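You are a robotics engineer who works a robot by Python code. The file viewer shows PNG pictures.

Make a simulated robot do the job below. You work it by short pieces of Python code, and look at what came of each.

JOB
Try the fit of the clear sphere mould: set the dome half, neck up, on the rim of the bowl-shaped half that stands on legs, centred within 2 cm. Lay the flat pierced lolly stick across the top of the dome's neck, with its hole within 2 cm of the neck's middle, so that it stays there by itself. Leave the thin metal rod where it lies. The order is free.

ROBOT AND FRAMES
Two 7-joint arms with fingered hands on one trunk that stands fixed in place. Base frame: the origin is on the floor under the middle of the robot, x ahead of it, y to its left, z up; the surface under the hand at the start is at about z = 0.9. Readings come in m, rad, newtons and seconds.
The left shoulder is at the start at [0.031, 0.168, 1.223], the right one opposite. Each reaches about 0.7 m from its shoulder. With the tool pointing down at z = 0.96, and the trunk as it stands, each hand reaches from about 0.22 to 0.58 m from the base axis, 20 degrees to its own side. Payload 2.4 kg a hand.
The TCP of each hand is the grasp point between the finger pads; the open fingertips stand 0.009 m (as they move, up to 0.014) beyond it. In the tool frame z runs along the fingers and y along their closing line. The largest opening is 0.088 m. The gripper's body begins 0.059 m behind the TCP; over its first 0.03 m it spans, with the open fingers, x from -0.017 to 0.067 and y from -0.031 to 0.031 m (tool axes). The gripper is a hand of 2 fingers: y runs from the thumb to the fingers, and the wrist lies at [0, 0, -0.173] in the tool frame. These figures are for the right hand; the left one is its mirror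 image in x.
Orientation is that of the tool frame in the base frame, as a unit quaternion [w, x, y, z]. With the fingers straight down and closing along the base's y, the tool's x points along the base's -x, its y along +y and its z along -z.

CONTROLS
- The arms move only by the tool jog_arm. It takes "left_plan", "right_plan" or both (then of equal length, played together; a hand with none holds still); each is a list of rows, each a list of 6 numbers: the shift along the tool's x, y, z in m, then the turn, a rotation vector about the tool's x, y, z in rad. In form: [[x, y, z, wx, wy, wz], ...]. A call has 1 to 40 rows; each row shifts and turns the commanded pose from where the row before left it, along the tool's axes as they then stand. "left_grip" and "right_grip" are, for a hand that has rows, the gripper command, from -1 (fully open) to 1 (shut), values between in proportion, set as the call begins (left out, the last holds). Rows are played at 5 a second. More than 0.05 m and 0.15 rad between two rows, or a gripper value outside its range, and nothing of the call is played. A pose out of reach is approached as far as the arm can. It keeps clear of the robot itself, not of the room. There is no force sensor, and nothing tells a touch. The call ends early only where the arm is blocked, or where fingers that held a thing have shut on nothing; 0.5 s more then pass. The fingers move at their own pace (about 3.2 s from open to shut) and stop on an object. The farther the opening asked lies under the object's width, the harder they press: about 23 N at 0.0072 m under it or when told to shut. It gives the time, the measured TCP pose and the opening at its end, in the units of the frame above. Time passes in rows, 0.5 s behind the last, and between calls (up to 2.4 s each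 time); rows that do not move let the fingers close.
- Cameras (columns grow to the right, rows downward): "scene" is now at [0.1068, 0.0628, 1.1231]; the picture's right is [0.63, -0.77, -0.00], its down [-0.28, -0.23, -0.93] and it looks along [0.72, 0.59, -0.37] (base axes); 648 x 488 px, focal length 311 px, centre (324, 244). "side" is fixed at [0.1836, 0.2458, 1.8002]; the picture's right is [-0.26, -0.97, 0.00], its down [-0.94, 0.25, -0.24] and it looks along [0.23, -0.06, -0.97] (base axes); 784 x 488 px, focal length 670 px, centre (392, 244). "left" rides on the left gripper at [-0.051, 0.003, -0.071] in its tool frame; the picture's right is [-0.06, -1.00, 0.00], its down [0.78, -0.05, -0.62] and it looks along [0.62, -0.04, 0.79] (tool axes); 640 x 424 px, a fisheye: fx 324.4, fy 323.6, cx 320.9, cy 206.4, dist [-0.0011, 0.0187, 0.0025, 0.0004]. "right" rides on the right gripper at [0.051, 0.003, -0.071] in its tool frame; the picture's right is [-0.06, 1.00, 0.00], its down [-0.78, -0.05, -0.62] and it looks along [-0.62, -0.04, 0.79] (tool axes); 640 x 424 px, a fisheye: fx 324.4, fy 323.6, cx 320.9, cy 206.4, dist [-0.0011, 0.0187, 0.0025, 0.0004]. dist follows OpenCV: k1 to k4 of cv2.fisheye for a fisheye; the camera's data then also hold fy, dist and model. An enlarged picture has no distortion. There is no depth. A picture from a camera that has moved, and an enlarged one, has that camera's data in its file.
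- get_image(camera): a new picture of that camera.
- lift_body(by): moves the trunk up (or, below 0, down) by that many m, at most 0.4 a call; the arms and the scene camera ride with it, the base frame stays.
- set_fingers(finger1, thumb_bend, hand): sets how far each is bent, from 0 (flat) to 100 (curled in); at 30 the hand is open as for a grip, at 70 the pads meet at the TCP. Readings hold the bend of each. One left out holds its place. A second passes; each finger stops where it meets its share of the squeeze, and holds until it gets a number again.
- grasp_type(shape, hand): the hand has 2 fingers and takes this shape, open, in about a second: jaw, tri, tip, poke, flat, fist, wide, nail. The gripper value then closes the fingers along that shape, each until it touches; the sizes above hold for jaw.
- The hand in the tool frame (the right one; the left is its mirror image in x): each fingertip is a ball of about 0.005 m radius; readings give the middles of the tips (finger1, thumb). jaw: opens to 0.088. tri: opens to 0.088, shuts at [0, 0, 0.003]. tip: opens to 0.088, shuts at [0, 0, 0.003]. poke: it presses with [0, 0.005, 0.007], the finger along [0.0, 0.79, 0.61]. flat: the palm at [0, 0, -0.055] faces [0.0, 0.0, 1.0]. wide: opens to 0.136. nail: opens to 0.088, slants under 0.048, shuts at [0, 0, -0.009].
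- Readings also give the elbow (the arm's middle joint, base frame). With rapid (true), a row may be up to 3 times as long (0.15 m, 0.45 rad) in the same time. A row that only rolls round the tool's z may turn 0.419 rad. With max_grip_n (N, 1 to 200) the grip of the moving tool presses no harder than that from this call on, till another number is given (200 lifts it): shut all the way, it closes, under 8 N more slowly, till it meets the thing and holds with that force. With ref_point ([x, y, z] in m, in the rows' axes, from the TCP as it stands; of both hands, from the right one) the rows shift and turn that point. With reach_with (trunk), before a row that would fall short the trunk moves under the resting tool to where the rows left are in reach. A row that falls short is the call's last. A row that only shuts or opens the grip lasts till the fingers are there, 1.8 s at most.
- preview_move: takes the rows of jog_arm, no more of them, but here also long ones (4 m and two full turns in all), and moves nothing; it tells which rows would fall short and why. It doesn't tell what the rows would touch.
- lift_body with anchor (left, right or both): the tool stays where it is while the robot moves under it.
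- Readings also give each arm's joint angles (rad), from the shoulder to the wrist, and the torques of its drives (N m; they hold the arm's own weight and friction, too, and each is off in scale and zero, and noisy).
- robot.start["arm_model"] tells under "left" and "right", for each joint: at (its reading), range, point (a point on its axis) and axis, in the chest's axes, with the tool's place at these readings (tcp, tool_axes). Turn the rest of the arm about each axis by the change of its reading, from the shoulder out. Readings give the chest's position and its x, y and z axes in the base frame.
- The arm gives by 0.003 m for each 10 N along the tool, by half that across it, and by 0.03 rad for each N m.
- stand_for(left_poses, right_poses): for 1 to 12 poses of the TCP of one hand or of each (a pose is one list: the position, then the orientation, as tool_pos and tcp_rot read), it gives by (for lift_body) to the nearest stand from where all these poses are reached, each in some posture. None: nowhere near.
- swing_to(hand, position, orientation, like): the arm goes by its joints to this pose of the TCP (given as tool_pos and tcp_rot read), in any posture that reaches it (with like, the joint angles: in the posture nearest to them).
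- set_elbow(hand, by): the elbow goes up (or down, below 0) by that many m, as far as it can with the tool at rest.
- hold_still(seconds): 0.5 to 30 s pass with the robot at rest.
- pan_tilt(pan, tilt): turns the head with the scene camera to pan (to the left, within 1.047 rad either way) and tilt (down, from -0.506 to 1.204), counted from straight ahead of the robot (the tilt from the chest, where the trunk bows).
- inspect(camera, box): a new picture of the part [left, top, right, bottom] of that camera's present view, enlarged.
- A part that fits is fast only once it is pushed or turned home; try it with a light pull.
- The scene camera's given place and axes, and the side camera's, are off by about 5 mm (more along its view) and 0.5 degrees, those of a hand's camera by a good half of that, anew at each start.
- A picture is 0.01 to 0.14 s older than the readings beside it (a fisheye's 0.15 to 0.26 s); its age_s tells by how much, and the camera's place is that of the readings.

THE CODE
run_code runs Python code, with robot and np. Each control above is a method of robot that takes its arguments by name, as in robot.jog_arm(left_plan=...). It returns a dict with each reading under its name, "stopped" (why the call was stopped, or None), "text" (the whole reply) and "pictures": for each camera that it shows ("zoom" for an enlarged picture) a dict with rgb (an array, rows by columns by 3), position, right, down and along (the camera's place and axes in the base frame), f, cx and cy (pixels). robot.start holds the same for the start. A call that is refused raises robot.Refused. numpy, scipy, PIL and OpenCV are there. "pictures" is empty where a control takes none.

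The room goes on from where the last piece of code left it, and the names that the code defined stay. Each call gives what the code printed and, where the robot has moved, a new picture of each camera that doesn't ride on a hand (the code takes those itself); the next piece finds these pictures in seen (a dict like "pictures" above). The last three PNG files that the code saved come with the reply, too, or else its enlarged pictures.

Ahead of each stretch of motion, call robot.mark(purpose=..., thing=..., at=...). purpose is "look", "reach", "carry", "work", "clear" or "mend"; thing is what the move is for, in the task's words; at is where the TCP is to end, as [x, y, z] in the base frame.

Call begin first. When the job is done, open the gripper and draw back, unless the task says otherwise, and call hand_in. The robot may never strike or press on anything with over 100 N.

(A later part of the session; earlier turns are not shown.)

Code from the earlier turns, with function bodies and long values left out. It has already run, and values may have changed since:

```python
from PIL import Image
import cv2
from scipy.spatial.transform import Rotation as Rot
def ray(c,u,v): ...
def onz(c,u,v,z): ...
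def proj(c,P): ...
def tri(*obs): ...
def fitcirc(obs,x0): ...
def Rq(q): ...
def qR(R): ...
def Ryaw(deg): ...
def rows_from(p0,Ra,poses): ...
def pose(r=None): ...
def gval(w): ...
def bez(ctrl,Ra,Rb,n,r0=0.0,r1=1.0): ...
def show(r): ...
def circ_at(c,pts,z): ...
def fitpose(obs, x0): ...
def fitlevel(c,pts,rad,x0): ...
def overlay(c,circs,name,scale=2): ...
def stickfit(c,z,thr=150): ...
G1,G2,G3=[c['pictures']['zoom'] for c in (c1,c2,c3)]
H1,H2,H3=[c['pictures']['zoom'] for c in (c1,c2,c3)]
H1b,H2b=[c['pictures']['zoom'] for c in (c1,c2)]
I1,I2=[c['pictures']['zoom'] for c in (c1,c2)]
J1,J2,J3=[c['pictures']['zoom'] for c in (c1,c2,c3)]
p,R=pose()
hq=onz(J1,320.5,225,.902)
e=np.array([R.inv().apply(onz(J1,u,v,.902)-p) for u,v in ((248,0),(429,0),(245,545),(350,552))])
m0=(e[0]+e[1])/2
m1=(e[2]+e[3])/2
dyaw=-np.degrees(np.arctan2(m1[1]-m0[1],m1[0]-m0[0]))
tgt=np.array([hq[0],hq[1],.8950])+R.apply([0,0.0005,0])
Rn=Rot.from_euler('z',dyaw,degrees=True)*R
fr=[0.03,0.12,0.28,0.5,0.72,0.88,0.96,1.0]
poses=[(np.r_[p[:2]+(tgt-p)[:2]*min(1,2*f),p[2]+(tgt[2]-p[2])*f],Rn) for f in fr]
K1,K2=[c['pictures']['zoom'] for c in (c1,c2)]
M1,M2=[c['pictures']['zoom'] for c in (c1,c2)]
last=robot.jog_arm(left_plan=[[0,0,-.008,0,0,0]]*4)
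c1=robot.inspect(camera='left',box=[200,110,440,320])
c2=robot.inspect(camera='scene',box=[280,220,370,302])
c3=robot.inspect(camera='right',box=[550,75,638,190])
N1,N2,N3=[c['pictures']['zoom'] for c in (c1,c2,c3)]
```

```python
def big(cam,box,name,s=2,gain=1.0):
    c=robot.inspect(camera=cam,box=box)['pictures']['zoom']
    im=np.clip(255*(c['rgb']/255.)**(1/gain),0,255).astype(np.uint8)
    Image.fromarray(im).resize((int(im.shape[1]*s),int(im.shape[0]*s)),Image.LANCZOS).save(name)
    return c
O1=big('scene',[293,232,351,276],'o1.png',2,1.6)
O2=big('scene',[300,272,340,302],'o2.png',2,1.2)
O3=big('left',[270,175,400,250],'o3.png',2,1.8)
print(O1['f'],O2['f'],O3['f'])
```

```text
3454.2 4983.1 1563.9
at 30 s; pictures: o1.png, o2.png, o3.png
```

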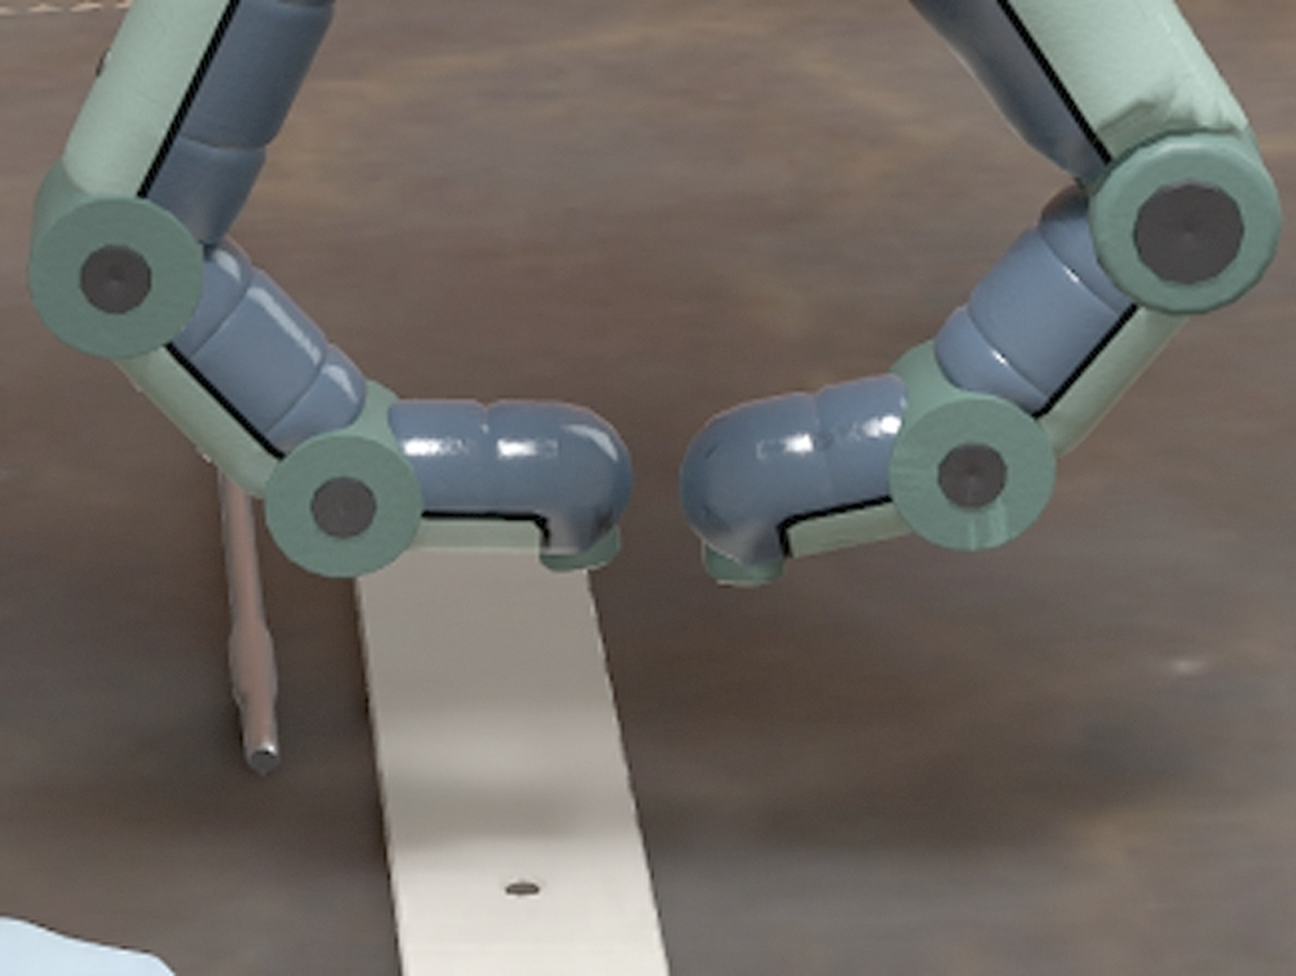

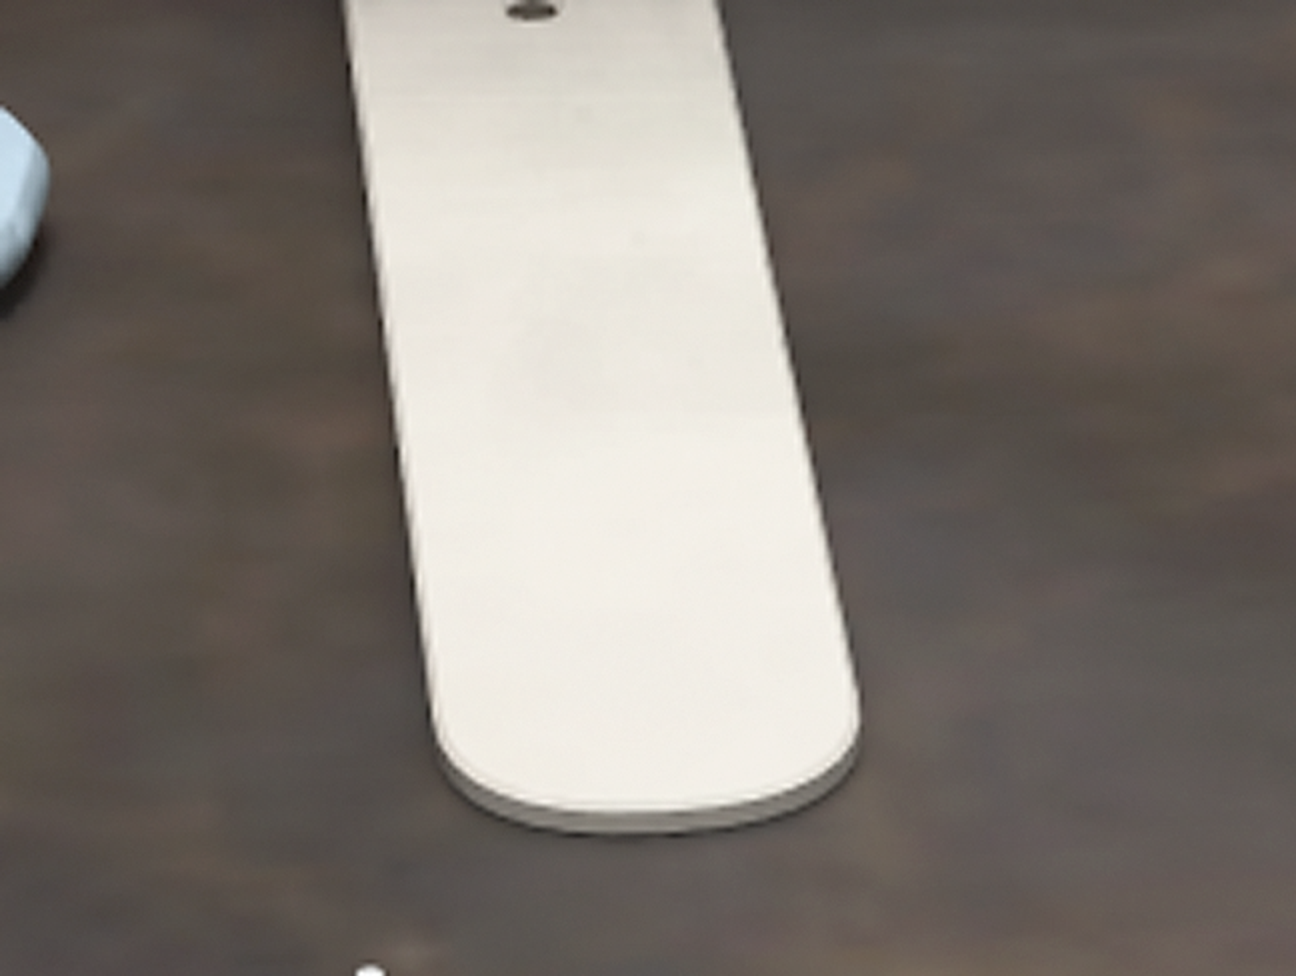

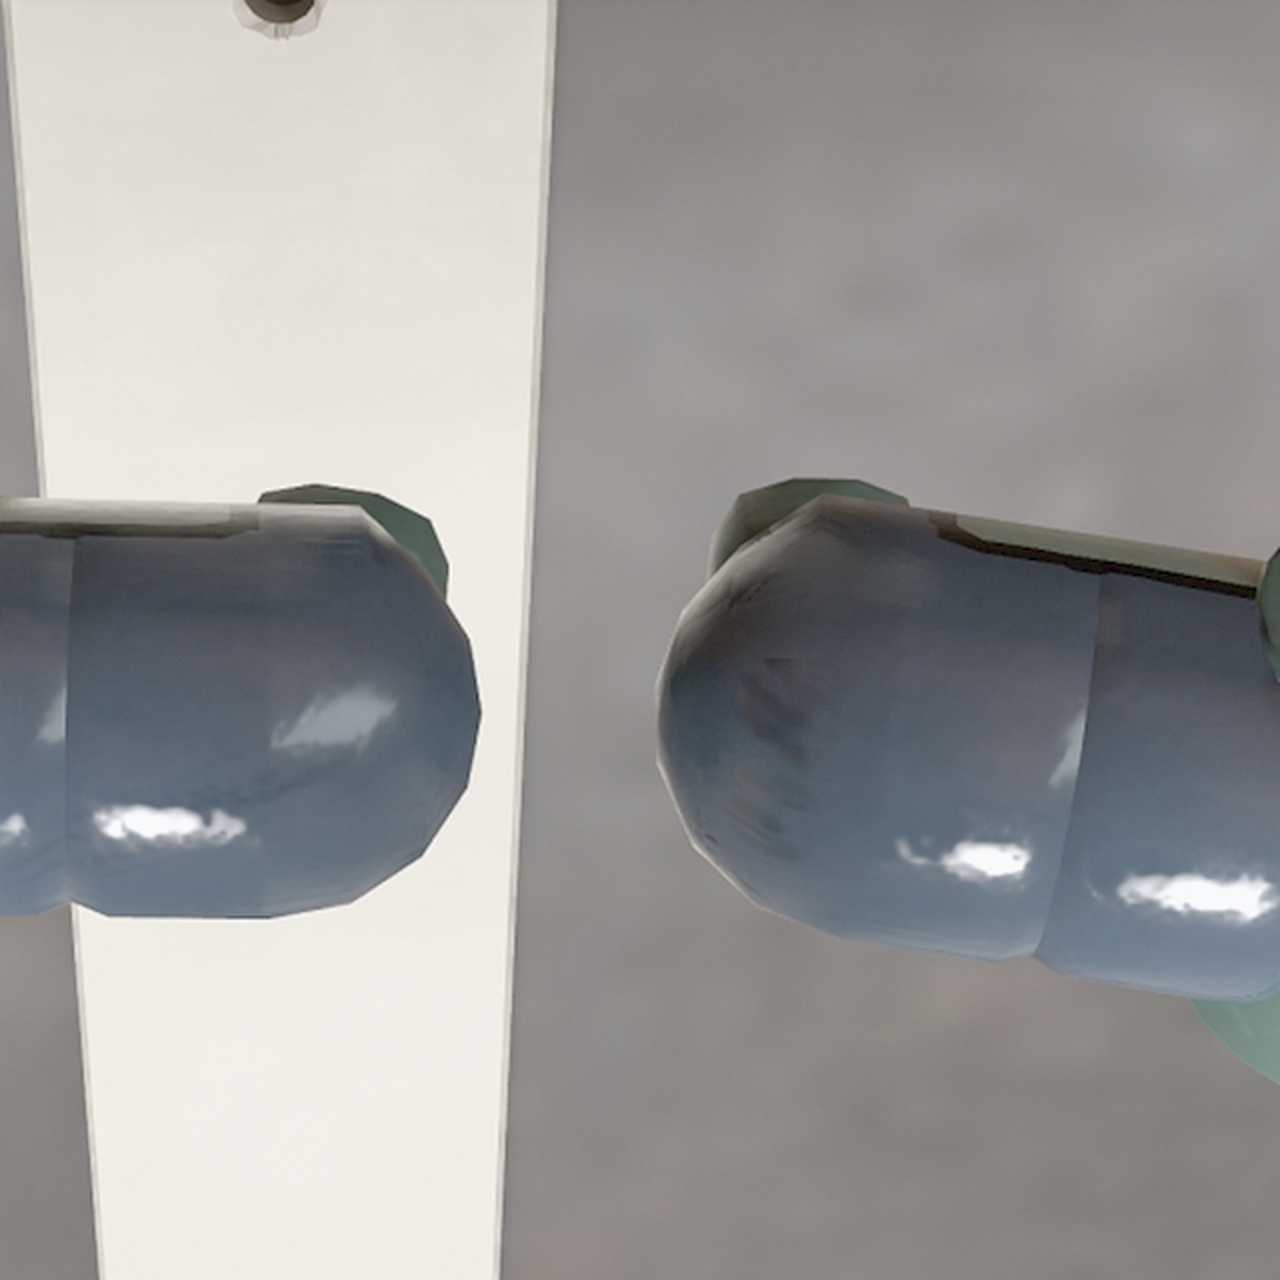

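```python
def onplane(c,u,v,p,R,x):
    o,d=ray(c,u,v);o=R.inv().apply(o-p);d=R.inv().apply(d)
    return (o+d*(x-o[0])/d[0])[1:]
Rt=Ryaw(42.7)
data={
'G2 free .020':(G2,[.4468,.338,.9341],[(157,81),(193,155),(247,166)],[(481,77),(453,155),(397,158)]),
'H2 free .020':(H2,[.4467,.3392,.9018],[(80,81),(131,187),(210,197)],[(550,75),(509,186),(428,190)]),
'H2b 3N':(H2b,[.4466,.3388,.8993],[(76,97),(129,201),(208,211)],[(545,91),(505,201),(424,205)]),
'I2 try1':(I2,[.4453,.3408,.8984],[(102,122),(181,211),(263,205)],[(541,101),(473,202),(392,203)]),
'K2 8N':(K2,[.4424,.337,.8975],[(76,114),(134,215),(214,221)],[(549,101),(498,208),(417,213)]),
'M2 try2':(M2,[.4434,.3361,.8965],[(100,132),(173,227),(256,219)],[(543,114),(475,211),(393,212)]),
'J2 shut':(J2,[.4469,.3395,.9181],[(177,176),(238,235),(296,227)],[(449,159),(393,223),(335,225)]),
'O1 free':(O1,[.4409,.3374,.9244],[(57.5,139.5),(171.5,253.5),(279,240)],[(594,117),(486,237.5),(378,241)]),
}
for k,(c,pp,f1,th) in data.items():
    print(k)
    for pts in (f1,th):
        Q=np.array([onplane(c,u,v,np.array(pp),Rt,x) for (u,v),x in zip(pts,(.0065,.006,0))])*1000
        d1=Q[1]-Q[0];d2=Q[2]-Q[1]
        print('  ',np.round(Q,1).tolist(),'len',np.round([np.hypot(*d1),np.hypot(*d2)],1),'slope',np.round(np.degrees([np.arctan2(d1[1],abs(d1[0])),np.arctan2(d2[1],abs(d2[0]))]),1))
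def crop(c,box,s,gain=1.8):
    im=np.clip(255*(c['rgb']/255.)**(1/gain),0,255).astype(np.uint8)[box[1]:box[3],box[0]:box[2]]
    return cv2.resize(im,None,fx=s,fy=s,interpolation=cv2.INTER_CUBIC)
Image.fromarray(np.vstack([crop(c,(95,155,555,270),3) for c in (H2,H2b,I2,K2,M2)])).save('cmp.png')
```

```text
G2 free .020
   [[46.5, -36.6], [38.0, -15.9], [24.0, -10.0]] len [22.4 15.1] slope [67.7 23. ]
   [[-36.4, -35.8], [-29.7, -14.1], [-15.6, -11.2]] len [22.6 14.4] slope [72.9 11.7]
H2 free .020
   [[46.0, -36.2], [37.7, -15.2], [23.6, -9.9]] len [22.6 15. ] slope [68.5 20.7]
   [[-36.9, -35.1], [-30.2, -13.3], [-16.1, -10.1]] len [22.8 14.4] slope [72.8 13.1]
H2b 3N
   [[47.0, -36.0], [38.3, -15.2], [24.2, -9.8]] len [22.5 15.1] slope [67.4 20.9]
   [[-35.9, -34.8], [-29.3, -13.1], [-15.2, -9.8]] len [22.7 14.5] slope [73.1 13.2]
I2 try1
   [[40.2, -31.7], [26.7, -13.6], [11.8, -11.4]] len [22.6 15. ] slope [53.3  8.4]
   [[-37.6, -33.5], [-25.9, -13.8], [-11.7, -11.1]] len [23.  14.4] slope [59.3 10.8]
K2 8N
   [[45.4, -36.4], [35.9, -16.3], [21.7, -11.7]] len [22.2 14.9] slope [64.7 17.9]
   [[-37.6, -36.6], [-29.1, -15.7], [-15.1, -12.2]] len [22.6 14.4] slope [67.8 14.1]
M2 try2
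   [[42.4, -33.7], [30.1, -14.6], [15.1, -12.7]] len [22.8 15.1] slope [57.3  7.1]
   [[-35.6, -35.0], [-24.0, -16.1], [-9.7, -13.4]] len [22.2 14.5] slope [58.3 10.7]
J2 shut
   [[36.2, -27.3], [21.2, -10.4], [6.1, -9.5]] len [22.6 15.1] slope [48.3  3.3]
   [[-32.3, -30.1], [-18.4, -12.6], [-4.0, -9.8]] len [22.3 14.7] slope [51.5 11.1]
O1 free
   [[36.8, -31.4], [22.1, -14.4], [7.4, -13.4]] len [22.5 14.7] slope [49.2  3.9]
   [[-34.4, -32.8], [-20.3, -15.6], [-6.1, -12.9]] len [22.3 14.4] slope [50.7 10.8]
at 30 s; pictures: cmp.png
```

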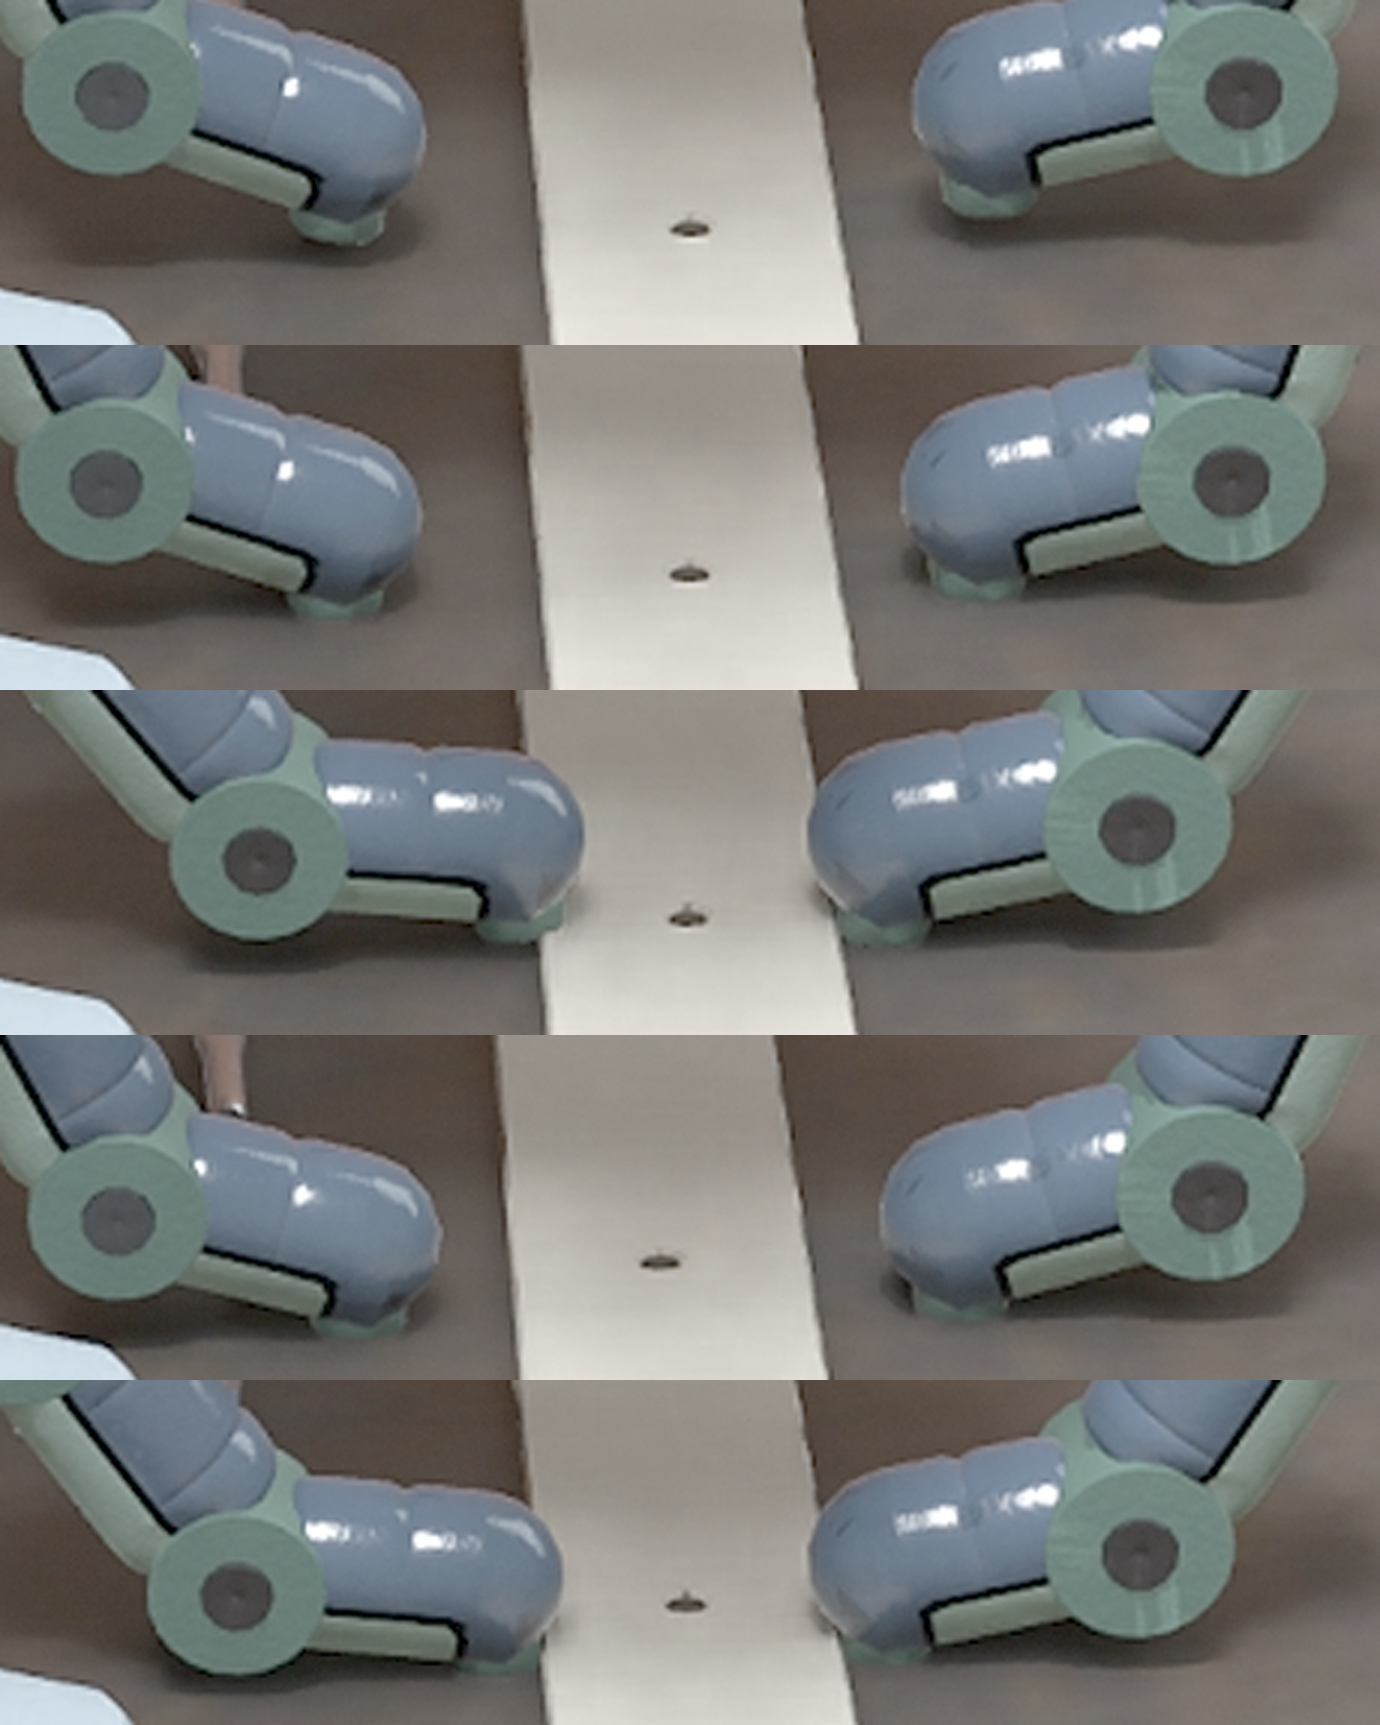

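```python
p,R=pose()
P0=robot.inspect(camera='left',box=[130,0,470,330])['pictures']['zoom']
zt=.9035
hq=onz(N1,267.5,148,zt);print(hq,R.inv().apply(hq-p))
e=np.array([R.inv().apply(onz(N1,u,v,zt)-p) for u,v in ((186,0),(344,0),(223,485),(324,485))]);print(e)
m0=(e[0]+e[1])/2;m1=(e[2]+e[3])/2
dyaw=-np.degrees(np.arctan2(m1[1]-m0[1],m1[0]-m0[0]));print('dyaw',dyaw)
Rn=Rot.from_euler('z',dyaw,degrees=True)*R
for nm,u,v,z in (('stone',0,211,.907),('stone',45,228,.907),('stone',88,252,.907)):
    print(nm,Rn.inv().apply(onz(N1,u,v,z)-hq))
h0=onz(G1,324,309,zt)
for nm,u,v,z in (('stone',108,341,.907),('stone',150,358,.907),('stone',180,380,.907),('rod',187,189,.903)):
    print(nm,Rn.inv().apply(onz(G1,u,v,z)-hq))
```

```text
[0.4391 0.3447 0.9035] [-0.0036  0.0066  0.0209]
[[-0.0218  0.0163  0.0209]
 [-0.023  -0.0017  0.0209]
 [ 0.0651  0.0132  0.021 ]
 [ 0.0639 -0.0052  0.021 ]]
dyaw 2.167489302114749
stone [ 0.0083  0.035  -0.0034]
stone [ 0.0108  0.0296 -0.0034]
stone [ 0.0146  0.0245 -0.0034]
stone [ 0.0051  0.0373 -0.0034]
stone [ 0.0091  0.0289 -0.0034]
stone [ 0.0148  0.023  -0.0034]
rod [-0.0259  0.017   0.0005]
at 30 s; pictures: 099_zoom.png
```

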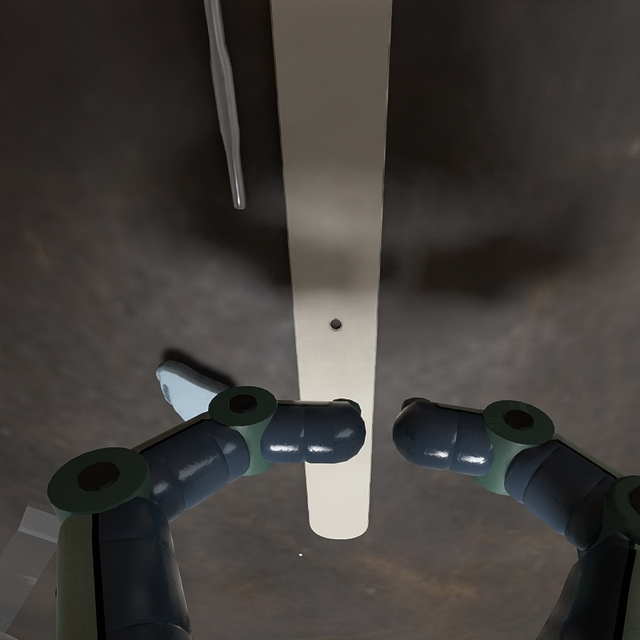

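```python
def stick_in_tool(c,rows_=(10,60,110,160,420,470),thr=None):
    # edges of the stick in a hand-camera zoom -> depth (tool z) from its 18 mm width, centre y and yaw
    cam=dict(c);cam.update(position=np.array([-.051,.003,-.071]),right=np.array([-.0624,-.998,0]),down=np.array([.7837,-.0492,-.6191]),along=np.array([.618,-.0384,.7852]))
    g=cv2.GaussianBlur(cv2.cvtColor(np.ascontiguousarray(c['rgb']),cv2.COLOR_RGB2GRAY).astype(float),(0,0),1.0)
    out=[]
    for v in rows_:
        d=np.gradient(g[v-2:v+3].mean(0));d[:150]=0;d[560:]=0
        def sub(i,s):
            w=np.clip(s*d[i-3:i+4],0,None);return (w@np.arange(i-3,i+4))/w.sum()+.5
        a=sub(int(np.argmax(d)),1);b=sub(int(np.argmin(d)),-1)
        A=onz(cam,a,v,0);B=onz(cam,b,v,0);s=.018/abs(A[1]-B[1])
        out.append(cam['position']+((A+B)/2-cam['position'])*s)
    return np.round(np.array(out)*1000,1)
for nm,c in (('H',H1),('Hb',H1b),('I',I1),('K',K1),('M',M1),('N',N1)):
    print(nm,stick_in_tool(c).tolist())
zN=stick_in_tool(N1)[:4,2].mean()/1000;zM=stick_in_tool(M1)[:4,2].mean()/1000
print(zN,zM,zN-zM)
p,R=pose()
tgt=np.array([hq[0],hq[1],p[2]-(zN-zM)-.0005])+Rn.apply([0,0.0003,0])
print(tgt)
if .8945<tgt[2]<.899:
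    fr=[0.03,0.12,0.28,0.5,0.72,0.88,0.96,1.0]
    poses=[(np.r_[p[:2]+(tgt-p)[:2]*min(1,2*f),p[2]+(tgt[2]-p[2])*f],Rot.from_euler('z',dyaw*min(1,2*f),degrees=True)*R) for f in fr]
    robot.mark(purpose='mend',thing='lolly stick',at=tgt.tolist())
    last=robot.jog_arm(left_plan=rows_from(p,R,poses),left_grip=gval(0.023))
    show(last)
    c1=robot.inspect(camera='left',box=[200,110,440,320])
    c2=robot.inspect(camera='scene',box=[280,245,355,302])
    Q1,Q2=[c['pictures']['zoom'] for c in (c1,c2)]
    print(stick_in_tool(Q1).tolist())
```

```text
H [[-27.9, -1.1, -1.1], [-23.5, -1.1, -1.2], [-18.4, -1.1, -1.0], [-13.0, -1.1, -0.9], [24.2, -1.0, -1.4], [34.0, -1.0, -1.4]]
Hb [[-28.6, -1.2, -3.1], [-24.2, -1.2, -3.0], [-19.4, -1.2, -2.9], [-14.3, -1.2, -3.1], [22.1, -1.1, -3.3], [31.7, -1.1, -3.3]]
I [[-29.4, -2.0, -5.1], [-25.3, -1.9, -5.7], [-20.4, -2.0, -5.1], [-15.4, -2.0, -5.0], [19.9, -1.9, -5.3], [29.0, -1.9, -5.5]]
K [[-29.3, -0.3, -5.3], [-24.8, -0.5, -4.6], [-20.1, -0.4, -4.6], [-15.1, -0.4, -4.8], [20.2, -0.2, -5.0], [29.5, -0.2, -5.1]]
M [[-29.8, -1.5, -6.6], [-25.4, -1.6, -6.1], [-20.9, -1.6, -6.1], [-16.0, -1.6, -6.2], [18.9, -1.6, -6.2], [27.7, -1.6, -6.6]]
N [[-20.0, 7.7, 21.1], [-13.9, 7.5, 21.5], [-7.3, 7.3, 21.8], [-0.4, 7.0, 21.3], [49.1, 5.4, 21.3], [62.0, 5.0, 21.1]]
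0.021425 -0.0062499999999999995 0.027674999999999998
[0.4388 0.345  0.8962]
stopped None clock 31.4
pos [0.4405 0.3441 0.8989] rot vs down (deg) [-0.1176  0.2352 44.9223] gap 0.0233
tips [[0.0004, 0.016, -0.0085], [-0.0003, -0.0171, -0.0087]] base [[0.4289 0.3552 0.9074]
 [0.4528 0.3322 0.9076]]
q [1.019, 0.897, -1.126, 1.14, 1.26, -1.386, 2.543] tau [5.07, 3.75, 2.22, 0.77, 0.07, -0.1, 0.11] elbow [0.1917, 0.3615, 1.1303] chest [0.0157, 0.0014, 1.2245]
[[-29.0, 0.7, -4.7], [-24.7, 0.7, -4.5], [-20.0, 0.7, -4.6], [-14.6, 0.7, -4.0], [21.4, 1.0, -4.1], [31.2, 1.1, -3.9]]
at 31 s; pictures: scene, side, 101_zoom.png, 102_zoom.png
```

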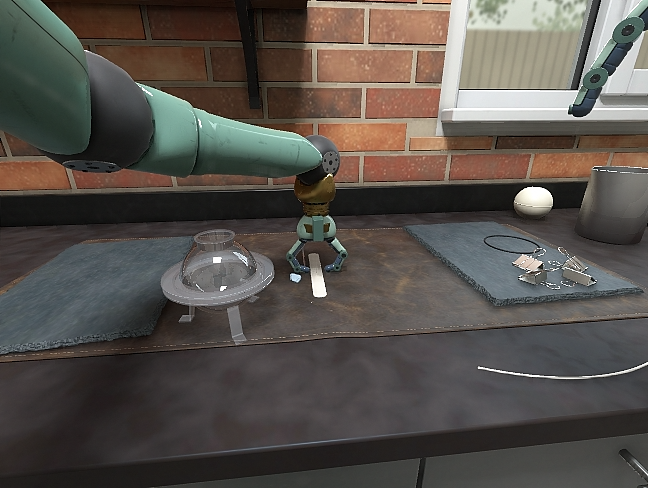

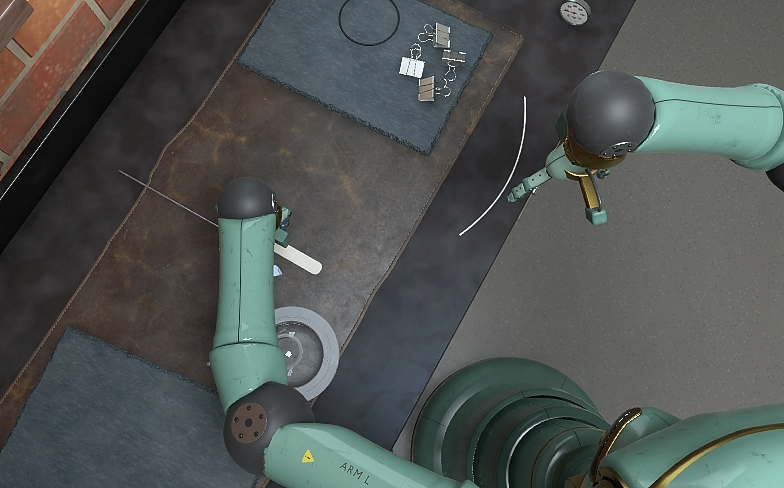

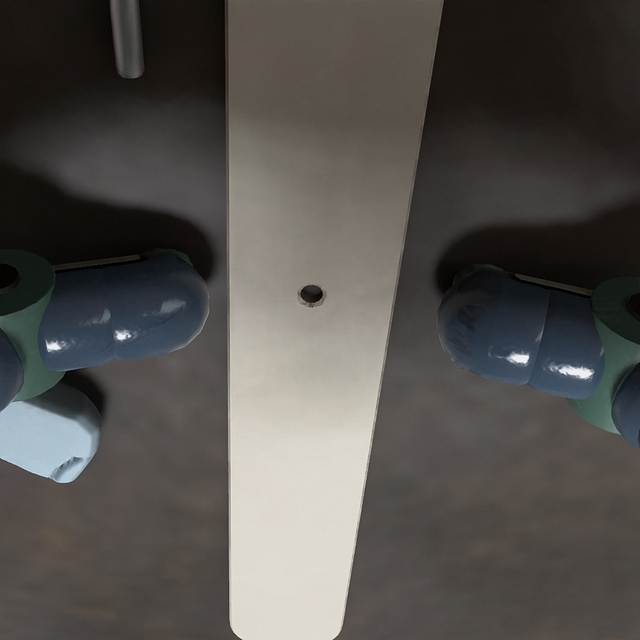

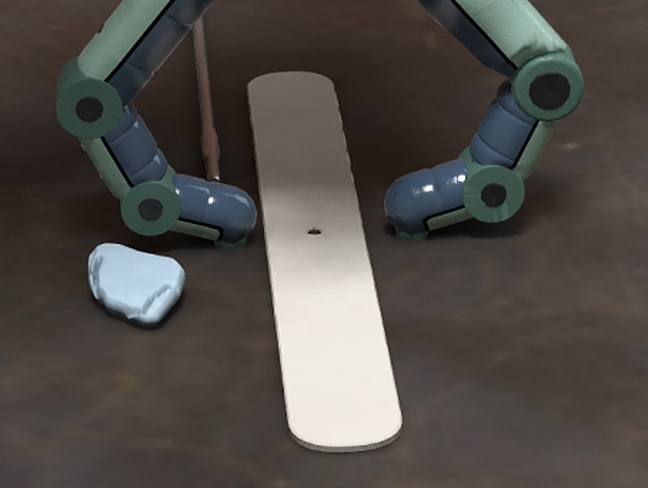

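```python
last=robot.jog_arm(left_plan=[[0,0,.0005,0,0,0],[0,0,.0005,0,0,0],[0]*6,[0]*6],left_grip=gval(0.0122),max_grip_n=2.5)
show(last)
def look(tag):
    a=robot.inspect(camera='left',box=[200,110,440,320])['pictures']['zoom']
    b=robot.inspect(camera='scene',box=[280,245,355,302])['pictures']['zoom']
    print(stick_in_tool(a).tolist())
    Image.fromarray(a['rgb']).save(tag+'_hand.png')
    Image.fromarray(b['rgb']).save(tag+'_scene.png')
    return a,b
T1,T2=look('t')
Image.fromarray(np.vstack([crop(c,(95,155,555,270),3) for c in (Q2,T2)])).save('cmp.png')
```

```text
stopped None clock 32.6
pos [0.4409 0.3441 0.8976] rot vs down (deg) [-0.1176  0.2352 44.9223] gap 0.0167
tips [[0.0003, 0.012, -0.0097], [0.0002, -0.0125, -0.0099]] base [[0.4322 0.3524 0.9073]
 [0.4496 0.3351 0.9075]]
q [1.018, 0.897, -1.126, 1.138, 1.26, -1.384, 2.541] tau [5.01, 4.34, 1.92, 0.37, -0.08, -0.11, 0.08] elbow [0.1917, 0.3615, 1.1303] chest [0.0157, 0.0012, 1.2245]
[[-29.6, -0.8, -6.2], [-25.5, -0.7, -6.3], [-20.9, -0.7, -6.2], [-15.6, -0.8, -5.6], [19.6, -0.4, -5.6], [28.8, -0.3, -5.7]]
at 33 s; pictures: scene, side, t_hand.png, t_scene.png, cmp.png
```

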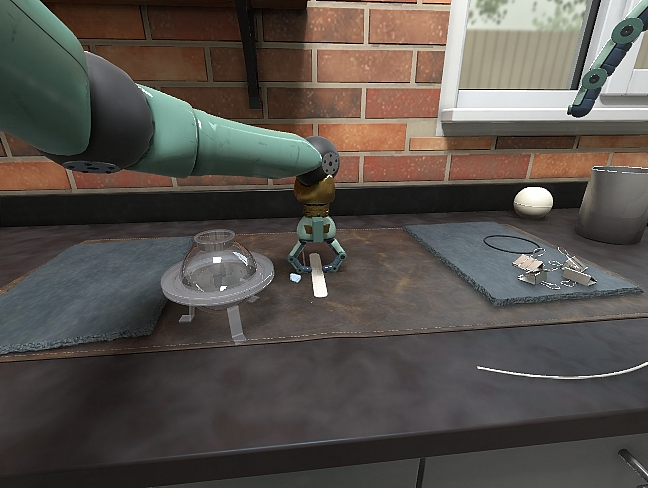

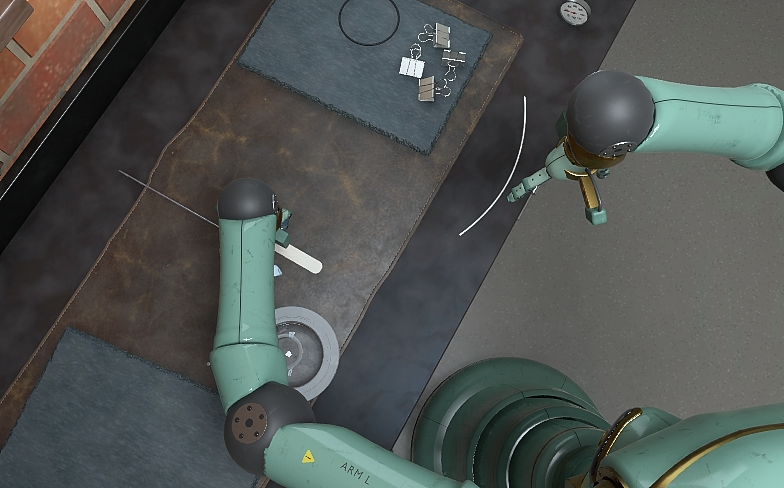

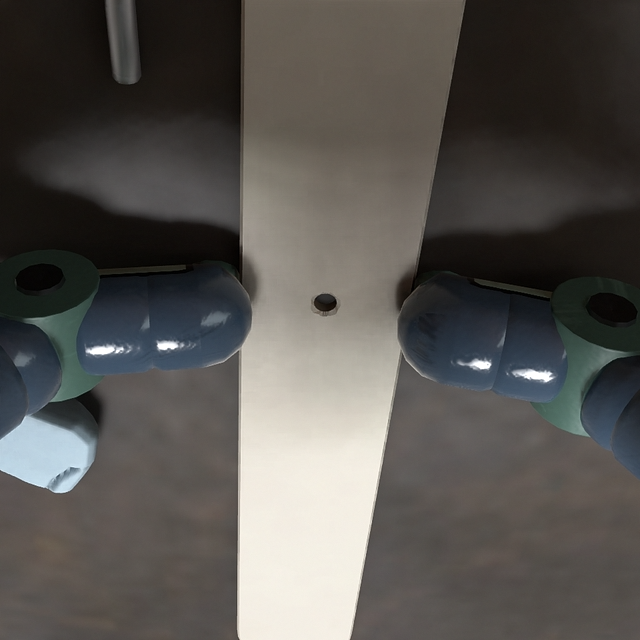

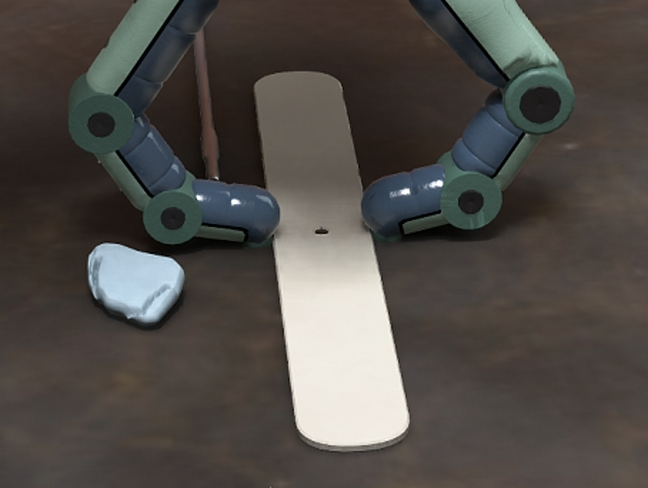

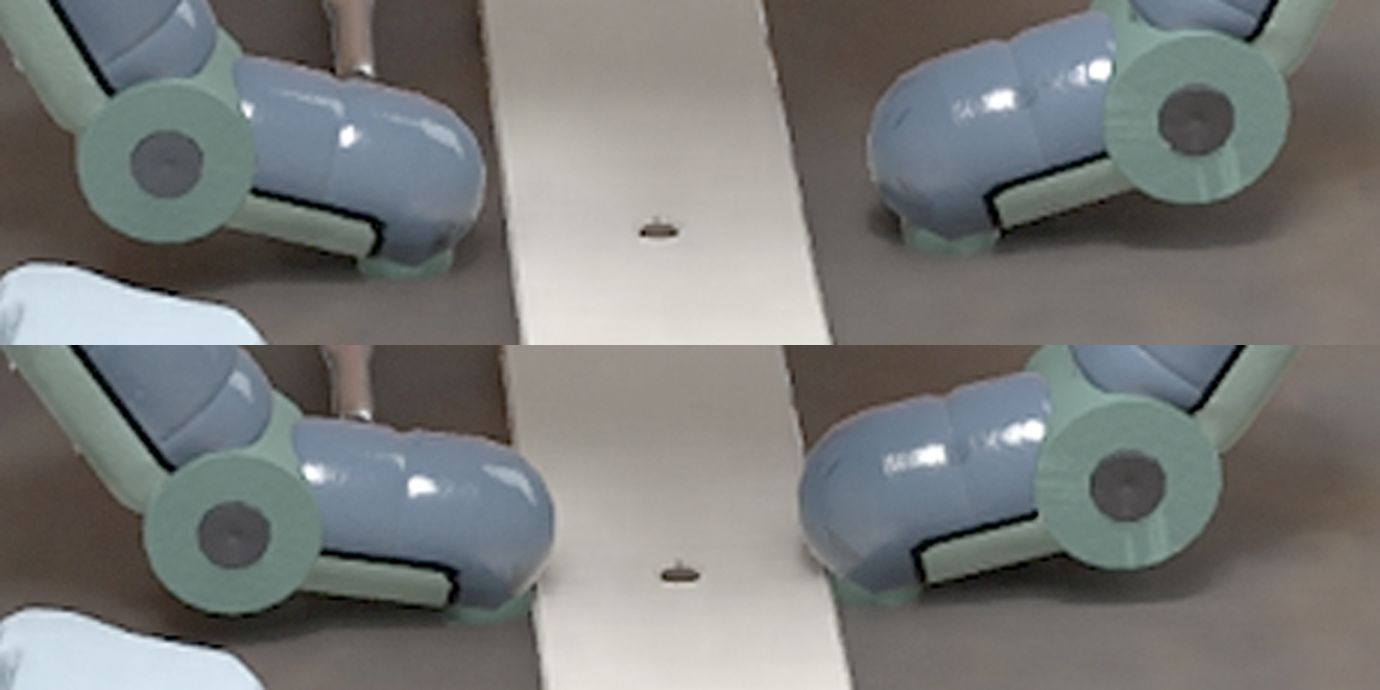

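```python
robot.mark(purpose='carry',thing='lolly stick',at=[.279,.351,1.006])
last=robot.jog_arm(left_plan=[[0,0,-.0005,0,0,0]]*8)
show(last)
U1,U2=look('u')
Image.fromarray(np.vstack([crop(c,(95,155,555,270),3) for c in (T2,U2)])).save('cmp.png')
```

```text
stopped None clock 34.4
pos [0.44   0.3436 0.8996] rot vs down (deg) [-0.1176  0.2352 44.9223] gap 0.015
tips [[0.0005, 0.0124, -0.009], [0.0002, -0.0125, -0.0099]] base [[0.4309 0.3521 0.9086]
 [0.4487 0.3346 0.9095]]
q [1.019, 0.902, -1.124, 1.15, 1.26, -1.391, 2.55] tau [6.72, 3.54, 2.91, 0.95, -0.05, -0.08, 0.12] elbow [0.1931, 0.3656, 1.1277] chest [0.016, 0.0016, 1.2245]
[[-29.2, -0.8, -4.8], [-24.9, -0.8, -4.8], [-20.0, -0.9, -4.2], [-14.8, -0.9, -4.1], [21.1, -0.6, -4.2], [30.4, -0.6, -4.3]]
at 34 s; pictures: scene, side, u_hand.png, u_scene.png, cmp.png
```

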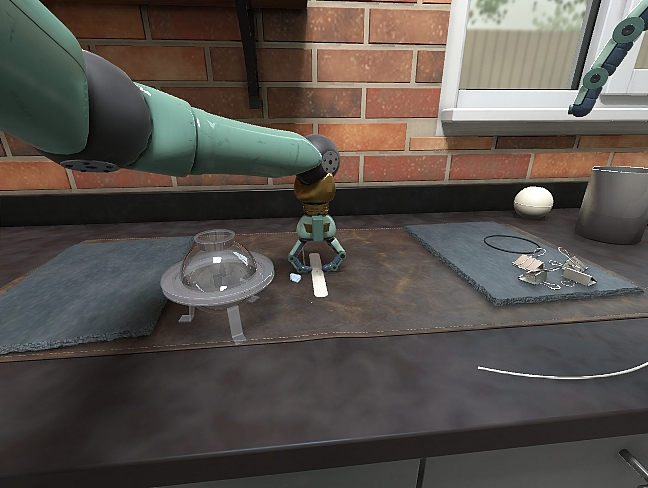

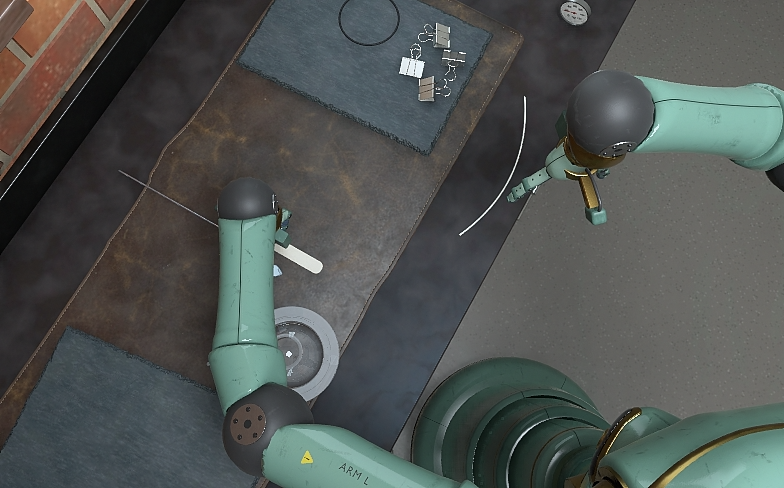

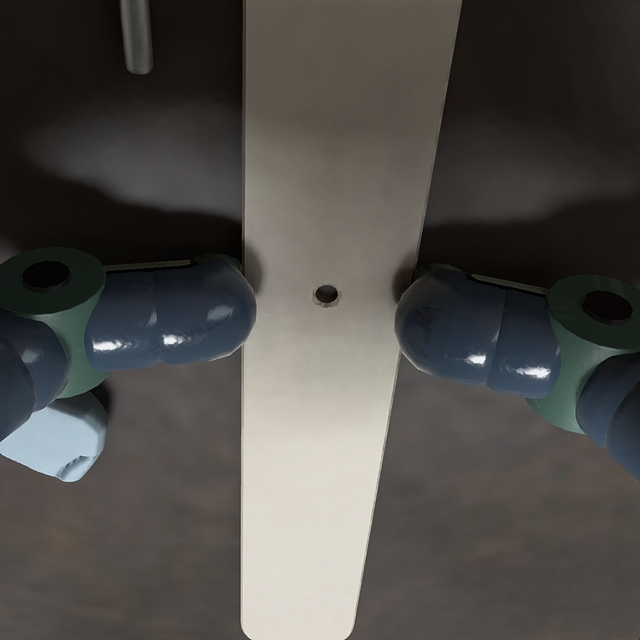

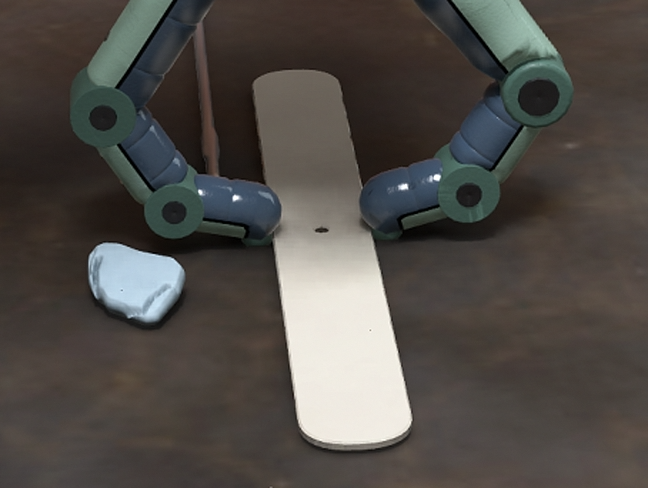

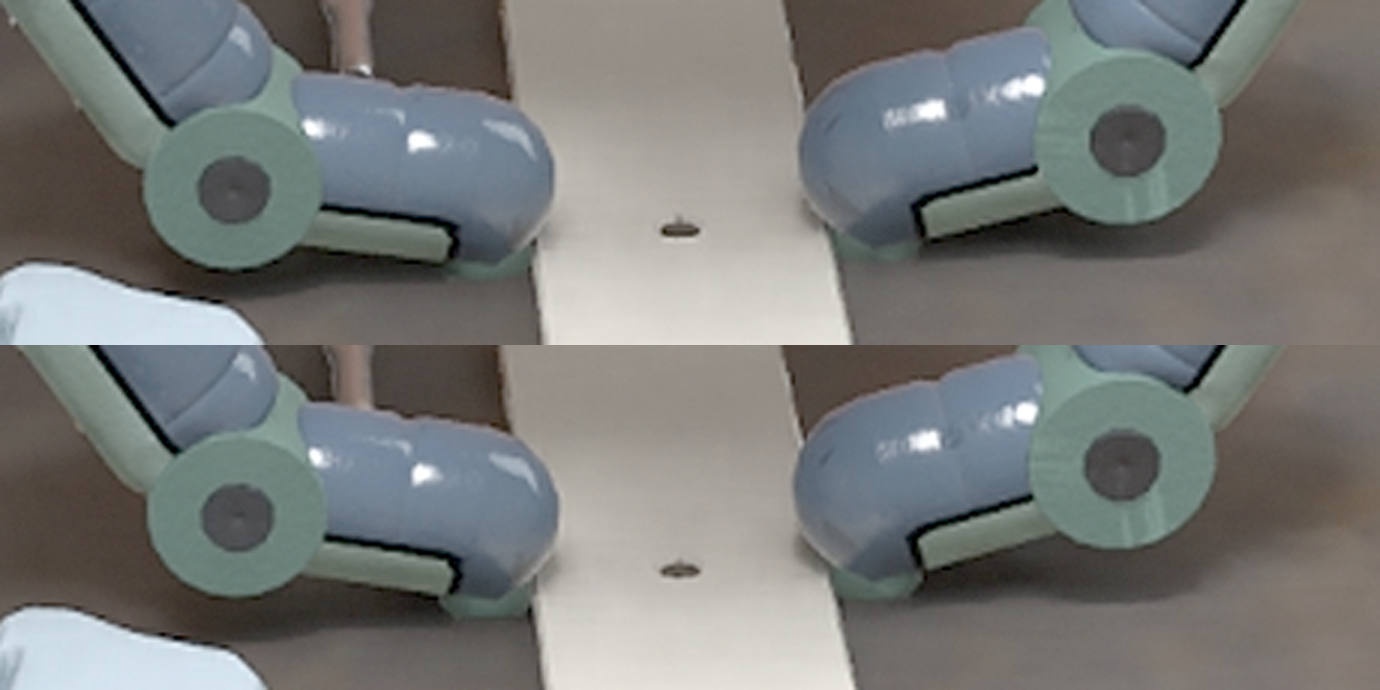

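```python
last=robot.jog_arm(left_plan=[[0,0,-d/1000,0,0,0] for d in (.6,.8,1,1.5,2,3,3,2)])
show(last)
V1,V2=look('v')
Image.fromarray(np.vstack([crop(U2,(95,155,555,270),3),crop(V2,(95,90,555,205),3)])).save('cmp.png')
```

```text
stopped None clock 36.4
pos [0.4397 0.3444 0.9151] rot vs down (deg) [-0.1176  0.2352 44.9223] gap 0.015
tips [[0.0005, 0.0124, -0.009], [0.0002, -0.0125, -0.0099]] base [[0.4306 0.3529 0.9241]
 [0.4484 0.3354 0.925 ]]
q [1.035, 0.927, -1.114, 1.192, 1.267, -1.426, 2.564] tau [6.23, 3.23, 2.94, 0.08, -0.08, 0.13, 0.05] elbow [0.1904, 0.368, 1.1341] chest [0.016, 0.0017, 1.2245]
[[-29.0, -0.8, -4.2], [-24.6, -0.9, -4.0], [-20.3, -0.7, -4.9], [-15.2, -0.7, -4.8], [20.8, -0.5, -4.5], [30.3, -0.5, -4.5]]
at 36 s; pictures: scene, side, v_hand.png, v_scene.png, cmp.png
```

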